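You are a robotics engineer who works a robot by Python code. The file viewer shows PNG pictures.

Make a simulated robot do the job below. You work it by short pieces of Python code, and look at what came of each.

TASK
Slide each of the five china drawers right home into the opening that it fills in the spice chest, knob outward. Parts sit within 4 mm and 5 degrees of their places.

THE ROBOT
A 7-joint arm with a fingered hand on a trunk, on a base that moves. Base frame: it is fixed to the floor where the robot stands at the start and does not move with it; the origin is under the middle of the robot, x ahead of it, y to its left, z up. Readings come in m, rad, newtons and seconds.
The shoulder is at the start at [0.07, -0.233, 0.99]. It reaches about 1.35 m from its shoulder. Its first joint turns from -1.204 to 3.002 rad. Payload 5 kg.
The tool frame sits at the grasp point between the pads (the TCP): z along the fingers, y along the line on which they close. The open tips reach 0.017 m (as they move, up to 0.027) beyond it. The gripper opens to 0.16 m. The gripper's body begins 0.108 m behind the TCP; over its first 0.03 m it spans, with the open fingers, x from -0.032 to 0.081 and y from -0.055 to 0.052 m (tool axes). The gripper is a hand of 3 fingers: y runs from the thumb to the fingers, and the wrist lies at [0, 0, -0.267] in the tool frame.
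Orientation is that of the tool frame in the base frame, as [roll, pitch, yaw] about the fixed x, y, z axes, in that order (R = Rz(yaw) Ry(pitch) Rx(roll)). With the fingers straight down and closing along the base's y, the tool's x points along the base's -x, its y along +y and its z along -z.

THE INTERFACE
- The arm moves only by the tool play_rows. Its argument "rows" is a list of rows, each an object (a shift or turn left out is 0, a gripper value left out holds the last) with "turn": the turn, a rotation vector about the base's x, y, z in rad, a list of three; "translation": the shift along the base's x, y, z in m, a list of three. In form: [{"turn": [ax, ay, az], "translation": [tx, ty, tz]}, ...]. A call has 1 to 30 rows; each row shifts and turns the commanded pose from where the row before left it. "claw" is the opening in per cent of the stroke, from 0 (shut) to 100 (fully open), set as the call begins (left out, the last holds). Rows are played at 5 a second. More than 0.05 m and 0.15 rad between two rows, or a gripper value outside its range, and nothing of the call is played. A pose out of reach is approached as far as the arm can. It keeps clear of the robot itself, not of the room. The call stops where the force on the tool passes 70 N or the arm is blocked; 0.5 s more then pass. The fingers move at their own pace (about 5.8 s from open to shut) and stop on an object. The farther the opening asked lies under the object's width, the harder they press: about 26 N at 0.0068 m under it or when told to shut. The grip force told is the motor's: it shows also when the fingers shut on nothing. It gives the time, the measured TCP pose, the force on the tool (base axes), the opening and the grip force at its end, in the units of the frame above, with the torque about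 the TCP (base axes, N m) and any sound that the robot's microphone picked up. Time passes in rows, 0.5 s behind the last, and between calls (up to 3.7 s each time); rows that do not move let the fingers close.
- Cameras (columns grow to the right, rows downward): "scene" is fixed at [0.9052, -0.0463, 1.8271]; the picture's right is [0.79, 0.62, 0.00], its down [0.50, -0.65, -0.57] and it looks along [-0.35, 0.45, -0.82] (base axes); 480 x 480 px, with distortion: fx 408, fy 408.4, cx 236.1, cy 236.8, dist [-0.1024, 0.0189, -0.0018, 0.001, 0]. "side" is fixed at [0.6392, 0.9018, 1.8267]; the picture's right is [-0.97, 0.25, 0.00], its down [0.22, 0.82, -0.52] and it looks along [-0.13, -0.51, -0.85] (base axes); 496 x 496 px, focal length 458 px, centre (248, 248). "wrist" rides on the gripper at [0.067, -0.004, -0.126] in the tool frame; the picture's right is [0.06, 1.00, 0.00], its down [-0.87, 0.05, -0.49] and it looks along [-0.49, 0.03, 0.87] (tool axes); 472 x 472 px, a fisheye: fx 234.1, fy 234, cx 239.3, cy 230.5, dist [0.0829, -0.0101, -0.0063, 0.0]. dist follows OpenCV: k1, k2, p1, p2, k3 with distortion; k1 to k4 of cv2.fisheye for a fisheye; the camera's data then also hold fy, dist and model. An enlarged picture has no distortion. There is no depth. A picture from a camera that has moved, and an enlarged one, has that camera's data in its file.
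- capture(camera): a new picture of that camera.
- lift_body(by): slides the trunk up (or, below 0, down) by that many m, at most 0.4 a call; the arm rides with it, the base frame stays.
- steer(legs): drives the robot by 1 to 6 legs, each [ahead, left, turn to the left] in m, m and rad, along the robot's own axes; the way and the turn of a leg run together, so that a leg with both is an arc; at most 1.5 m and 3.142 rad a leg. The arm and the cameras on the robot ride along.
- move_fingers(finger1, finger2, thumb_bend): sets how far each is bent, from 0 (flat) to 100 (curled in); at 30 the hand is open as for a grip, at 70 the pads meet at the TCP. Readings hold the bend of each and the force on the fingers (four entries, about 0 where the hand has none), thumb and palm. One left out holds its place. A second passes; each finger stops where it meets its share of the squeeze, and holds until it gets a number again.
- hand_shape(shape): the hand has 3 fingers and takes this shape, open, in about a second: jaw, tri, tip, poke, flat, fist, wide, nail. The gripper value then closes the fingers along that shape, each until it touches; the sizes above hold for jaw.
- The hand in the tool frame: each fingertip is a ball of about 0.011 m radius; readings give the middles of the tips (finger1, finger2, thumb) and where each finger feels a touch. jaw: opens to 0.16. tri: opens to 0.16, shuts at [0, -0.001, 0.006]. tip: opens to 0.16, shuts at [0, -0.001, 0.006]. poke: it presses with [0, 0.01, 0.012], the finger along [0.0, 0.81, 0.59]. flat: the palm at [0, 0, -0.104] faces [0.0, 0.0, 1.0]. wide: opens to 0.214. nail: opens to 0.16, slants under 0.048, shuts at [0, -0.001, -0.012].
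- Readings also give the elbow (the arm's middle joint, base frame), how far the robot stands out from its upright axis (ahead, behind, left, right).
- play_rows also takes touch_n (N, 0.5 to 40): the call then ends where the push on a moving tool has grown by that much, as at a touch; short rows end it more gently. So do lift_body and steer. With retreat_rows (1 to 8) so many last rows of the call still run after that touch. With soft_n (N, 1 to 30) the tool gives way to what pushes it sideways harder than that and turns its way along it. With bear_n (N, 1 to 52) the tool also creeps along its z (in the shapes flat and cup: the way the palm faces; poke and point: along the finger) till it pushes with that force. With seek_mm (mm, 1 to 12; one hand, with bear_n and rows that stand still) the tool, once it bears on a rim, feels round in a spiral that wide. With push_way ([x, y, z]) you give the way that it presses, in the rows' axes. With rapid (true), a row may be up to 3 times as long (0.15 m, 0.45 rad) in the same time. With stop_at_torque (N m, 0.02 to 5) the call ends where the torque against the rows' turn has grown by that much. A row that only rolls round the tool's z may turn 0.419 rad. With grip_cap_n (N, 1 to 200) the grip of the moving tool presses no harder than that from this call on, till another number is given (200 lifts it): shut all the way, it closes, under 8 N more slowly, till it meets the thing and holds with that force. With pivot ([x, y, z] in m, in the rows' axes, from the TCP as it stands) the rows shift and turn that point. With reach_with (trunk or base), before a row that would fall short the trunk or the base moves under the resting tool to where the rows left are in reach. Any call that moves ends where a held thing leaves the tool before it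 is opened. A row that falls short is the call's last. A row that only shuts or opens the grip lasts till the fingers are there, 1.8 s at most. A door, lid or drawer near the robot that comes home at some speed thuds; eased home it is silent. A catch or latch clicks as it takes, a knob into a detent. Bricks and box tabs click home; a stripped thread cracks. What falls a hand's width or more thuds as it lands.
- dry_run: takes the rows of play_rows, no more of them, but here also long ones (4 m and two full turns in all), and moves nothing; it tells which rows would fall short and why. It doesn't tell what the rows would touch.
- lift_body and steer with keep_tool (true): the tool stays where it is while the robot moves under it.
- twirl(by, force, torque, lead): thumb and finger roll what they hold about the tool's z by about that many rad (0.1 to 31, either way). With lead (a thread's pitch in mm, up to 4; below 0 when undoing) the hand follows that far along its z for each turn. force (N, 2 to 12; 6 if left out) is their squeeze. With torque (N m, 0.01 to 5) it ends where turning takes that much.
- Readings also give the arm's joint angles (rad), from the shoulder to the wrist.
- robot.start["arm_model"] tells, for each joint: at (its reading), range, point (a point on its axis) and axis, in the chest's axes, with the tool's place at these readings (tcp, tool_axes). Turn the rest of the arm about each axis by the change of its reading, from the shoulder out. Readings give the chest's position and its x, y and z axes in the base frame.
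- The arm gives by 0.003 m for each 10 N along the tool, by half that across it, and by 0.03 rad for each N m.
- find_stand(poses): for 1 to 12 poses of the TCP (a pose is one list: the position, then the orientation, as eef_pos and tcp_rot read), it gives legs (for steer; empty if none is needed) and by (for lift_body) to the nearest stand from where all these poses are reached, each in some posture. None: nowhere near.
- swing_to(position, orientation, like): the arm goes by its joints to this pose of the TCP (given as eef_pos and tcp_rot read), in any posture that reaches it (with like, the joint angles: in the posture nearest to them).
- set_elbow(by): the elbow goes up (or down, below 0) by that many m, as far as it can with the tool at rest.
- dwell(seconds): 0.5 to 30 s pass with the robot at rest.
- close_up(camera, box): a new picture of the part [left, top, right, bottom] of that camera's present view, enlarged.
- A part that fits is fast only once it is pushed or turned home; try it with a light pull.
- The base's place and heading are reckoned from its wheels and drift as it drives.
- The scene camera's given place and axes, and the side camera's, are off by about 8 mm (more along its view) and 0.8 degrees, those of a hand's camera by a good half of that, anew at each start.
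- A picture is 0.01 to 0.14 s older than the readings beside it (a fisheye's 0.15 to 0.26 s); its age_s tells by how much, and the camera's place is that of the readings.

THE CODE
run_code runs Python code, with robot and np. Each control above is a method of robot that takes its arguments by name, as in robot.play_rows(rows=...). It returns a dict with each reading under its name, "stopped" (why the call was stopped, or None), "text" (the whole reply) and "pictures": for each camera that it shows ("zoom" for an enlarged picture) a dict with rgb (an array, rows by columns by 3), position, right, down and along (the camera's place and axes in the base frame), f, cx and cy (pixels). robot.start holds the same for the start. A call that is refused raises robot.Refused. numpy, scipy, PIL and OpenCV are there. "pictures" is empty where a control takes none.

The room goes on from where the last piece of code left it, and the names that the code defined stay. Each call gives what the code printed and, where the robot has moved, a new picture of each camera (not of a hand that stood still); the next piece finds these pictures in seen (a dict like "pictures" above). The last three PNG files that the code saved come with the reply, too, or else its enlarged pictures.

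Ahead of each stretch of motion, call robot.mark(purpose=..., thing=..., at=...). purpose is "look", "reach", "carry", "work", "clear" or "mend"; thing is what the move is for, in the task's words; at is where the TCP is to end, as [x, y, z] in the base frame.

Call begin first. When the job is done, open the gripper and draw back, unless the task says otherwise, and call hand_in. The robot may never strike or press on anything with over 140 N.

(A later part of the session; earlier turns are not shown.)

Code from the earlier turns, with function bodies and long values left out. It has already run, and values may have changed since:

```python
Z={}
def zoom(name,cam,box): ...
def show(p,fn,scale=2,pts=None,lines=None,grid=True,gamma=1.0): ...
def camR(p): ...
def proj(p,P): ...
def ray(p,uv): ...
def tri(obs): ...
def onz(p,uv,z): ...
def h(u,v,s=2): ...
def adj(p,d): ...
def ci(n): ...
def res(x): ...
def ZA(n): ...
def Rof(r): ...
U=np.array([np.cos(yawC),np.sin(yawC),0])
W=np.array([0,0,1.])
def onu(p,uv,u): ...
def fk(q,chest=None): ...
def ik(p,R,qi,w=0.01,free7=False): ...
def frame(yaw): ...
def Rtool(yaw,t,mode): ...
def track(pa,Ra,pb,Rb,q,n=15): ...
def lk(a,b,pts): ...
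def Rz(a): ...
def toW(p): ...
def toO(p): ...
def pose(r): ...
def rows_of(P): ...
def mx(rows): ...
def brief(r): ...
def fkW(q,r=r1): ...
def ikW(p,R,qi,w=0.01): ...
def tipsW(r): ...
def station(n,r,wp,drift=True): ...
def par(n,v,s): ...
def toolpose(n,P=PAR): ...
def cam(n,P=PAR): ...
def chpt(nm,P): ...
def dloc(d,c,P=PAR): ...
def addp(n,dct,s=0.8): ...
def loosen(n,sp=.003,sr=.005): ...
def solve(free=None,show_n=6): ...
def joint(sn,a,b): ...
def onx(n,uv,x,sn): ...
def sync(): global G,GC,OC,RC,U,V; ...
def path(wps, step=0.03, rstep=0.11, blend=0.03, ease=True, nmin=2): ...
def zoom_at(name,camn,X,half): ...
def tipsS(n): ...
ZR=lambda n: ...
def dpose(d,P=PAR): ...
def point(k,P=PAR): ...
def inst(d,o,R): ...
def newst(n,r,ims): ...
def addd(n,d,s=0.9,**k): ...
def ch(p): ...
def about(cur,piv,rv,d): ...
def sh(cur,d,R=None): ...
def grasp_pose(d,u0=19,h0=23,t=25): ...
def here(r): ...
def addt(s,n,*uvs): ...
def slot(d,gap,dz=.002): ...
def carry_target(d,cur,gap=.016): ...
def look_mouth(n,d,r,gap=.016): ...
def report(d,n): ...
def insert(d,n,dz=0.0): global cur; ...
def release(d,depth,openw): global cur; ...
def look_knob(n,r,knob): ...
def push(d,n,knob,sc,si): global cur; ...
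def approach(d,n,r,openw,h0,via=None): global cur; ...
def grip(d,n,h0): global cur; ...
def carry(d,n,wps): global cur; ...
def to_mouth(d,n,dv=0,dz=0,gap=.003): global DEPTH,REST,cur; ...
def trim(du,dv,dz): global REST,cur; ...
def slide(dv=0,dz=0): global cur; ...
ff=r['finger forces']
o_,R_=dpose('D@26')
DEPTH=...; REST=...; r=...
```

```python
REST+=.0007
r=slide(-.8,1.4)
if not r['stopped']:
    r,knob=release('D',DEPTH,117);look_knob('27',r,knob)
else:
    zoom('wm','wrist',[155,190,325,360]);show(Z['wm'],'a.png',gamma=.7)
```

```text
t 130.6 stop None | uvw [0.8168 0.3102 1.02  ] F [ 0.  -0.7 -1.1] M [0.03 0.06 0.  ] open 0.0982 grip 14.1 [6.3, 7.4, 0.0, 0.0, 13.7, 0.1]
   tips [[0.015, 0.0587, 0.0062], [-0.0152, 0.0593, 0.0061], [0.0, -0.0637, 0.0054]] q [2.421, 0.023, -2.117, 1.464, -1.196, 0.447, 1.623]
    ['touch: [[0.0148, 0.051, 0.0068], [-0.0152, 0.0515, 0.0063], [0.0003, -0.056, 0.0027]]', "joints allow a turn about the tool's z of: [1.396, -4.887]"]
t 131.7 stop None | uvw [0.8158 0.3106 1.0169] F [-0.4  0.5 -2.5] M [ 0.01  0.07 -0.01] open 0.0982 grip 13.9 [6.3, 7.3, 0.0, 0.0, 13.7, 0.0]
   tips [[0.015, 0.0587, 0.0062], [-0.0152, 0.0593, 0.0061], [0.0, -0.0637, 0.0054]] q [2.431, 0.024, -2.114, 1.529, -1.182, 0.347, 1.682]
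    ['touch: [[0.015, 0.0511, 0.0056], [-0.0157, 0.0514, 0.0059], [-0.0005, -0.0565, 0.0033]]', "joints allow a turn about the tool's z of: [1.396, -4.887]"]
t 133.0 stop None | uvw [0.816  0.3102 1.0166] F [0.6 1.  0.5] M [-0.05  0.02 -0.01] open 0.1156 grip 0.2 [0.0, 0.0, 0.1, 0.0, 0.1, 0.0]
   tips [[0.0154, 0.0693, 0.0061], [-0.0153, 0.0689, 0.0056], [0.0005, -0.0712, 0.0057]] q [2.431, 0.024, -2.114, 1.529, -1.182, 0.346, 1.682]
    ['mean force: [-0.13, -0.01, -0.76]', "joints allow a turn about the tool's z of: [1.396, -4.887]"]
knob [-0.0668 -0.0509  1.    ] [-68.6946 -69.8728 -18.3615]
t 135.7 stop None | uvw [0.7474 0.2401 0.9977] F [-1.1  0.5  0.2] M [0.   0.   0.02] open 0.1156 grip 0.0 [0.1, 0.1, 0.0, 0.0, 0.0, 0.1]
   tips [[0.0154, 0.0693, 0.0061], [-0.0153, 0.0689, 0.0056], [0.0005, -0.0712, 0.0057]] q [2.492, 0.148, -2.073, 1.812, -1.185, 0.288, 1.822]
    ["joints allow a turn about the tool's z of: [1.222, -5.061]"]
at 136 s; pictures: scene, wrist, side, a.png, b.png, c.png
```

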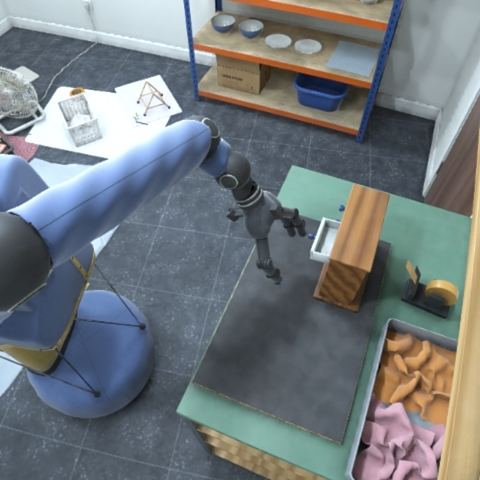

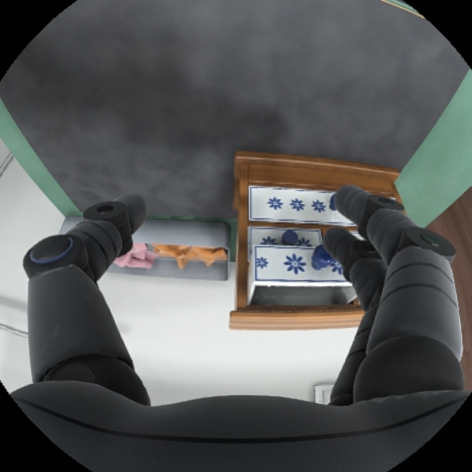

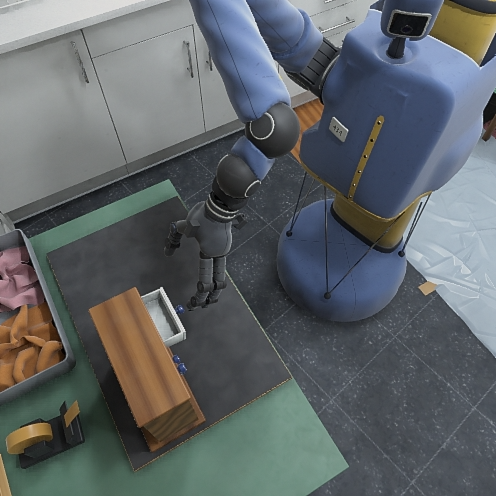

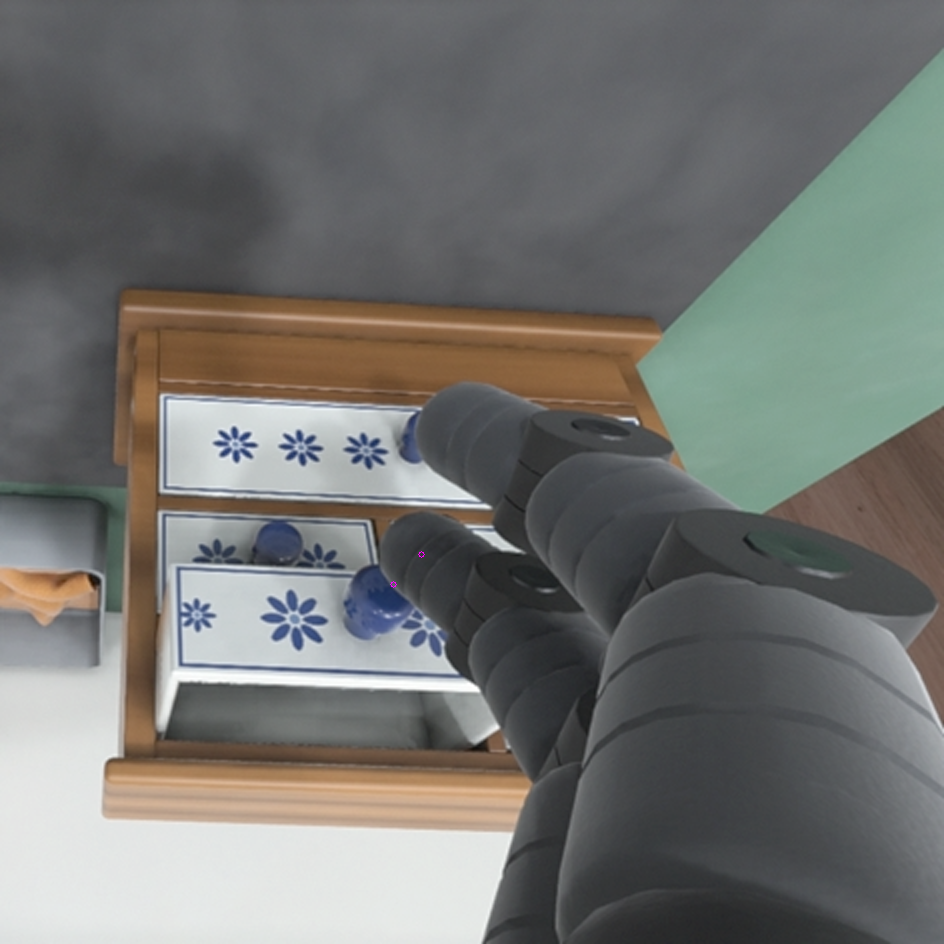

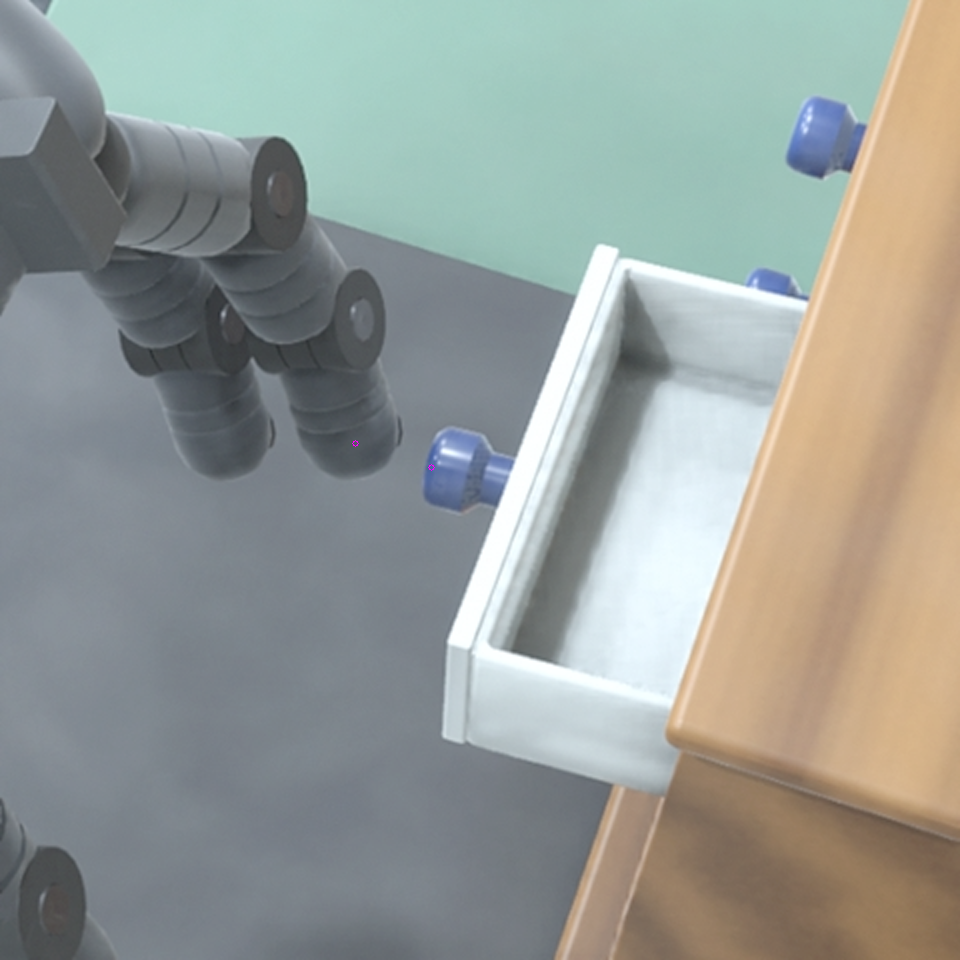

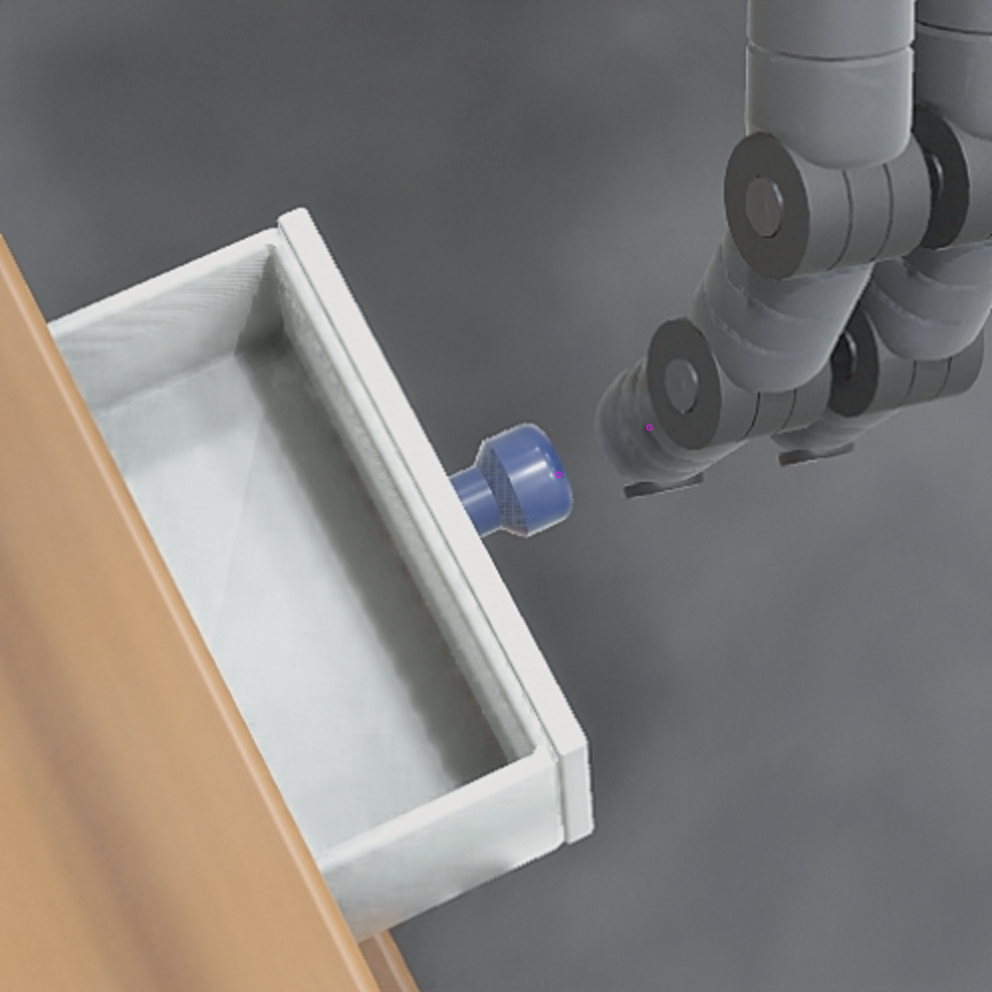

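```python
r=push('D','27',knob-.0008*U,(349,430),(655,421))
```

```text
finger to knob [17.0922 -0.6928 -2.7373] [np.float64(0.00037706829858966573), np.float64(0.0003770682985897165)]
t 138.8 stop None | uvw [0.7986 0.24   1.0025] F [-0.6 -0.   0.3] M [0.01 0.02 0.04] open 0.1176 grip 0.1 [0.1, 0.9, 0.0, 0.0, 0.0, 0.0]
   tips [[0.0154, 0.0693, 0.0061], [-0.0156, 0.0692, 0.0064], [0.0005, -0.0712, 0.0057]] q [2.464, 0.147, -2.114, 1.712, -1.171, 0.29, 1.728]
    ['touch: [-, [-0.0237, 0.0685, 0.012], -]', "joints allow a turn about the tool's z of: [1.222, -4.887]"]
t 140.9 stop stopped in row 8: the force on the tool changed by as much as was asked; the commanded pose now lies on the row's line, as far along as the tool got | uvw [0.8034 0.2394 1.0029] F [-1.9 -0.2  0.2] M [ 0.01 -0.03  0.14] open 0.1173 grip 0.0 [0.0, 2.2, 0.0, 0.0, 0.0, 0.0]
   tips [[0.0154, 0.0693, 0.0061], [-0.0156, 0.0692, 0.0064], [0.0005, -0.0712, 0.0057]] q [2.459, 0.15, -2.117, 1.702, -1.168, 0.288, 1.709]
    ['touch: [-, [-0.0226, 0.0691, 0.0111], -]', "joints allow a turn about the tool's z of: [1.396, -4.887]", "stopped in row 8: the force on the tool changed by as much as was asked; the commanded pose now lies on the row's line, as far along as the tool got"]
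at 141 s; pictures: scene, wrist, side, a.png, b.png
```

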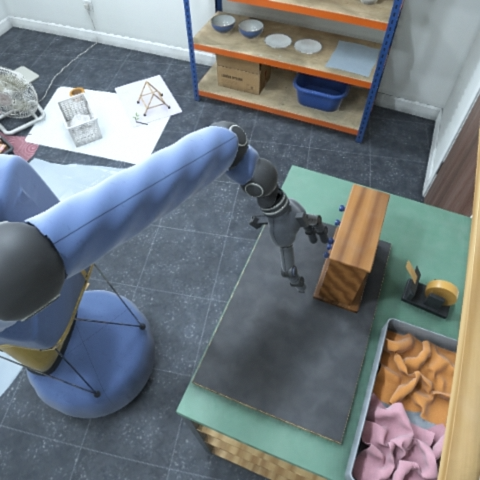

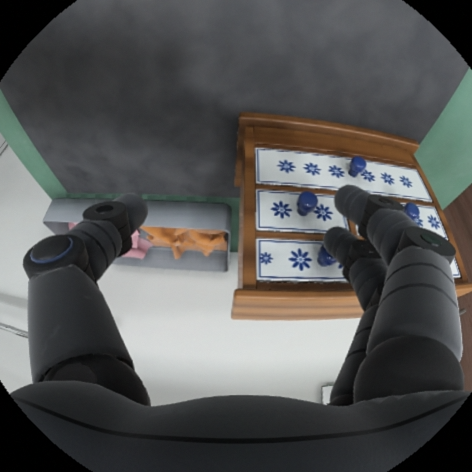

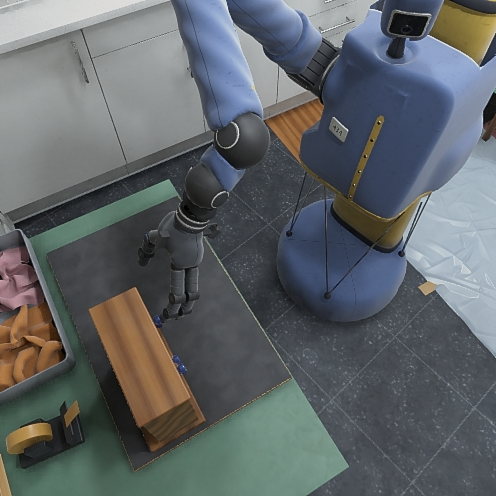

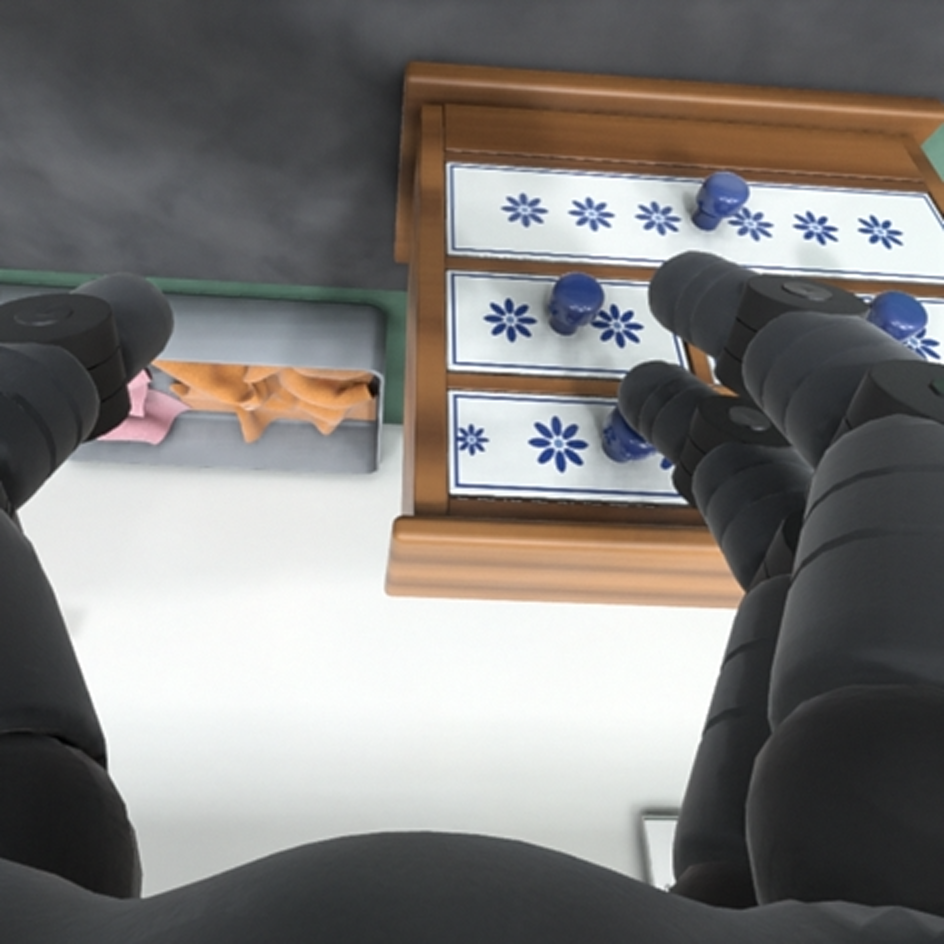

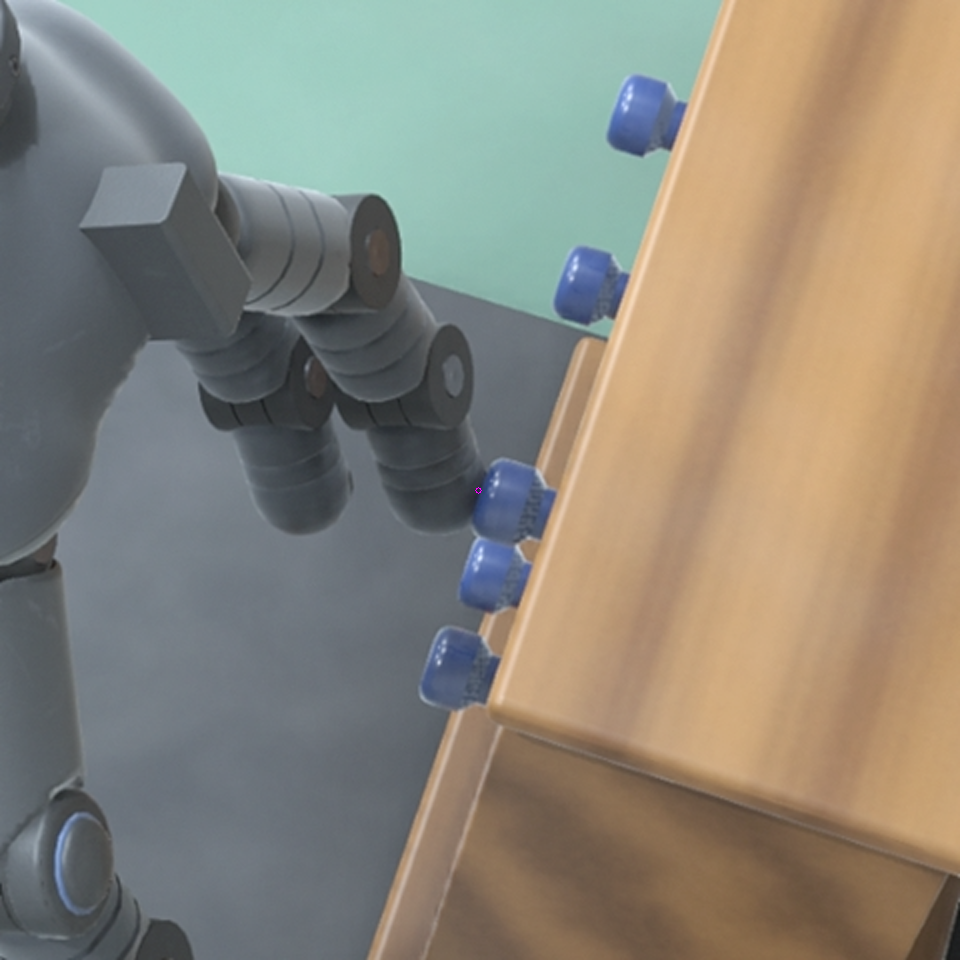

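```python
cur=here(r);tgt=sh(cur,[-140,85,50])
robot.mark(purpose='clear',thing='the spice chest',at=list(toO(tgt[0])))
r=robot.play_rows(rows=rows_of(path([cur,sh(cur,[-45,0,3]),tgt],step=0.025,blend=.03)),claw=100);brief(r)
zoom('wf','wrist',[160,125,360,325]);show(Z['wf'],'a.png')
K=[point('ch%s_tl'%d)*.5+point('ch%s_br'%d)*.5-.0197*U-.001*W for d in 'ABCDE']
zoom_at('scf','scene',np.mean(K,0),45);zoom_at('sif','side',np.mean(K,0),50)
show(cam('scf'),'b.png',pts=K);show(cam('sif'),'c.png',pts=K)
zoom('scCh2','scene',[285,180,420,315]);pts=[h(478,37),h(736,108),h(596,645),h(505,930)];print(lk(Z['scCh'],Z['scCh2'],pts)-pts)
```

```text
t 143.1 stop None | uvw [0.6643 0.3254 1.0536] F [ 1.  -0.7 -0.2] M [-0.02 -0.   -0.03] open 0.1593 grip 0.0 [0.1, 0.0, 0.1, 0.0, 0.0, 0.0]
   tips [[0.0148, 0.0903, 0.0057], [-0.0153, 0.0897, 0.0064], [-0.0003, -0.0922, 0.0061]] q [2.553, 0.014, -1.955, 1.728, -1.26, 0.41, 1.88]
    ["joints allow a turn about the tool's z of: [1.047, -4.363]"]
[[1.0468 0.247 ]
 [1.0513 0.3007]
 [0.8143 0.1772]
 [0.4333 0.2216]]
at 143 s; pictures: scene, wrist, side, a.png, b.png, c.png
```

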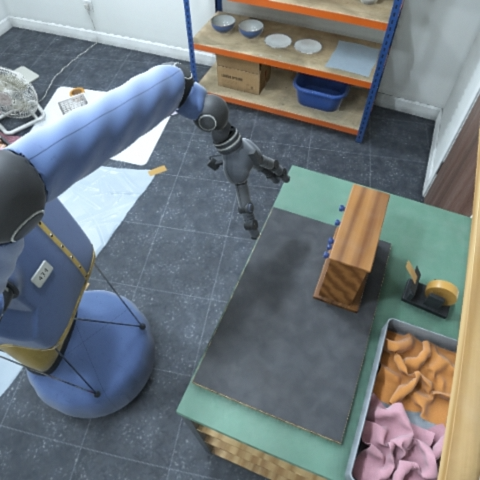

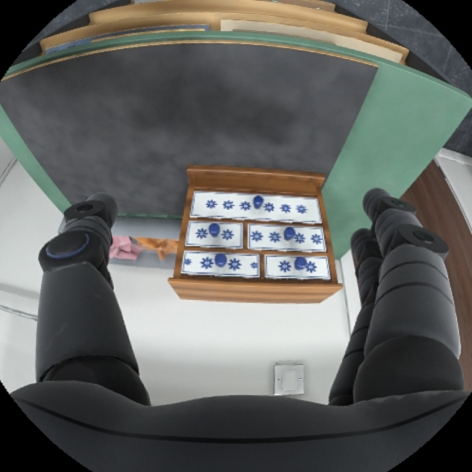

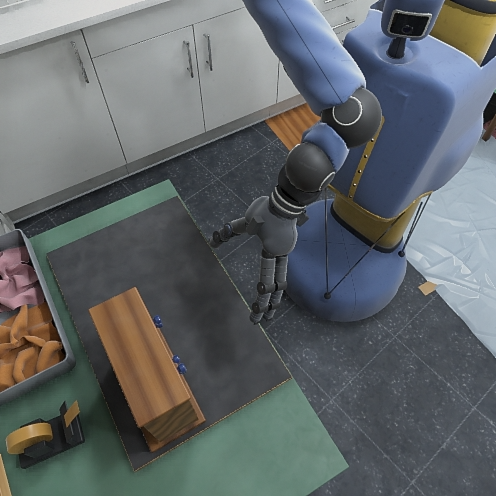

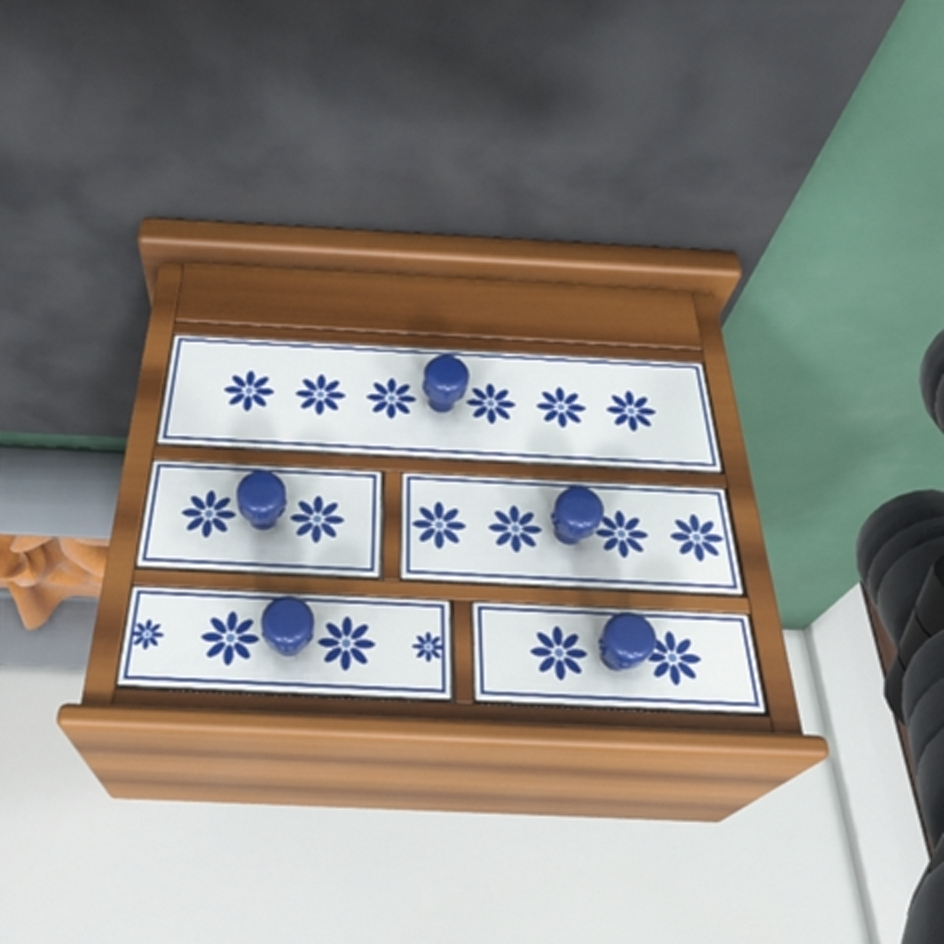

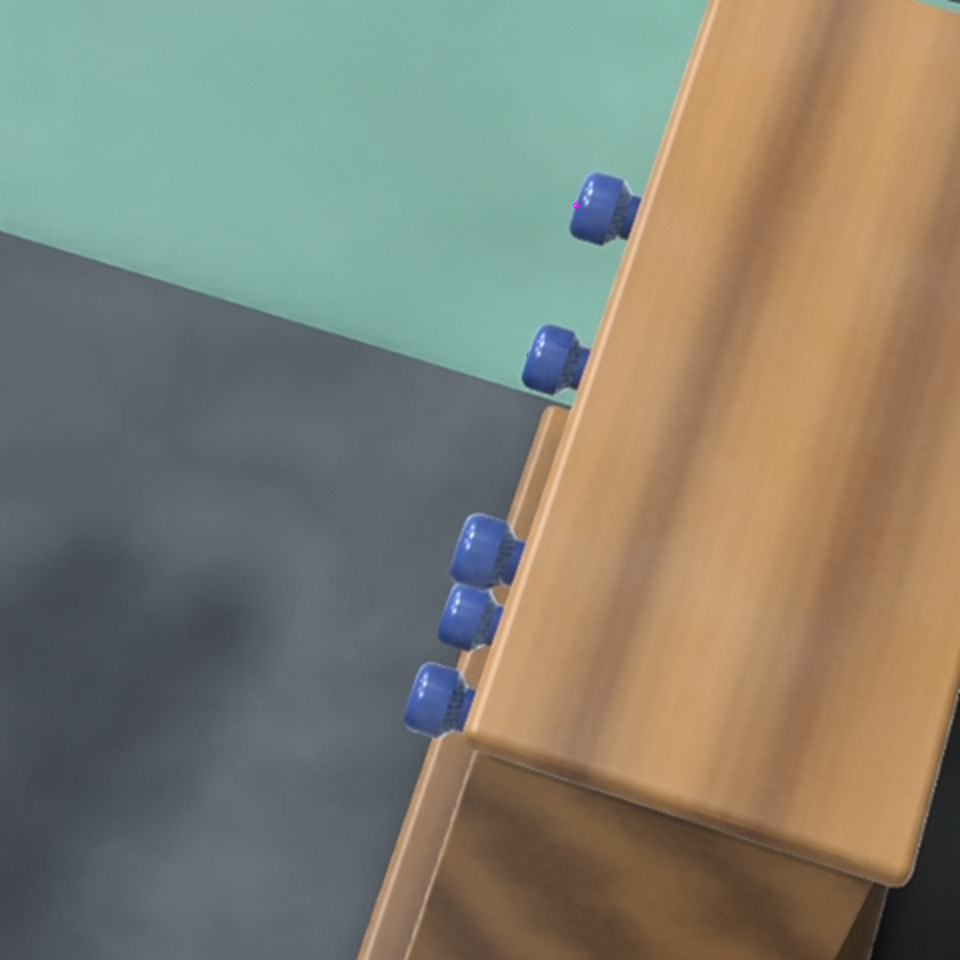

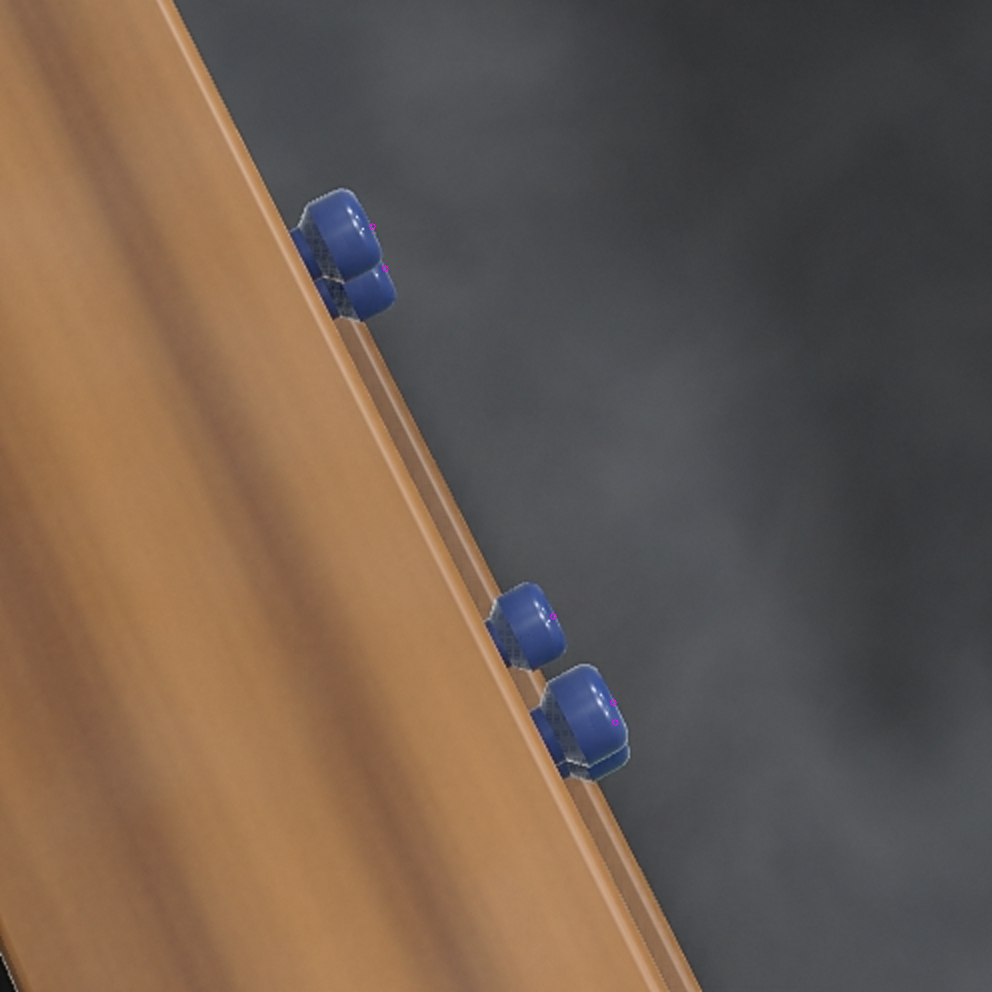

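Request:
hand_in()

```text
Handed in.
```

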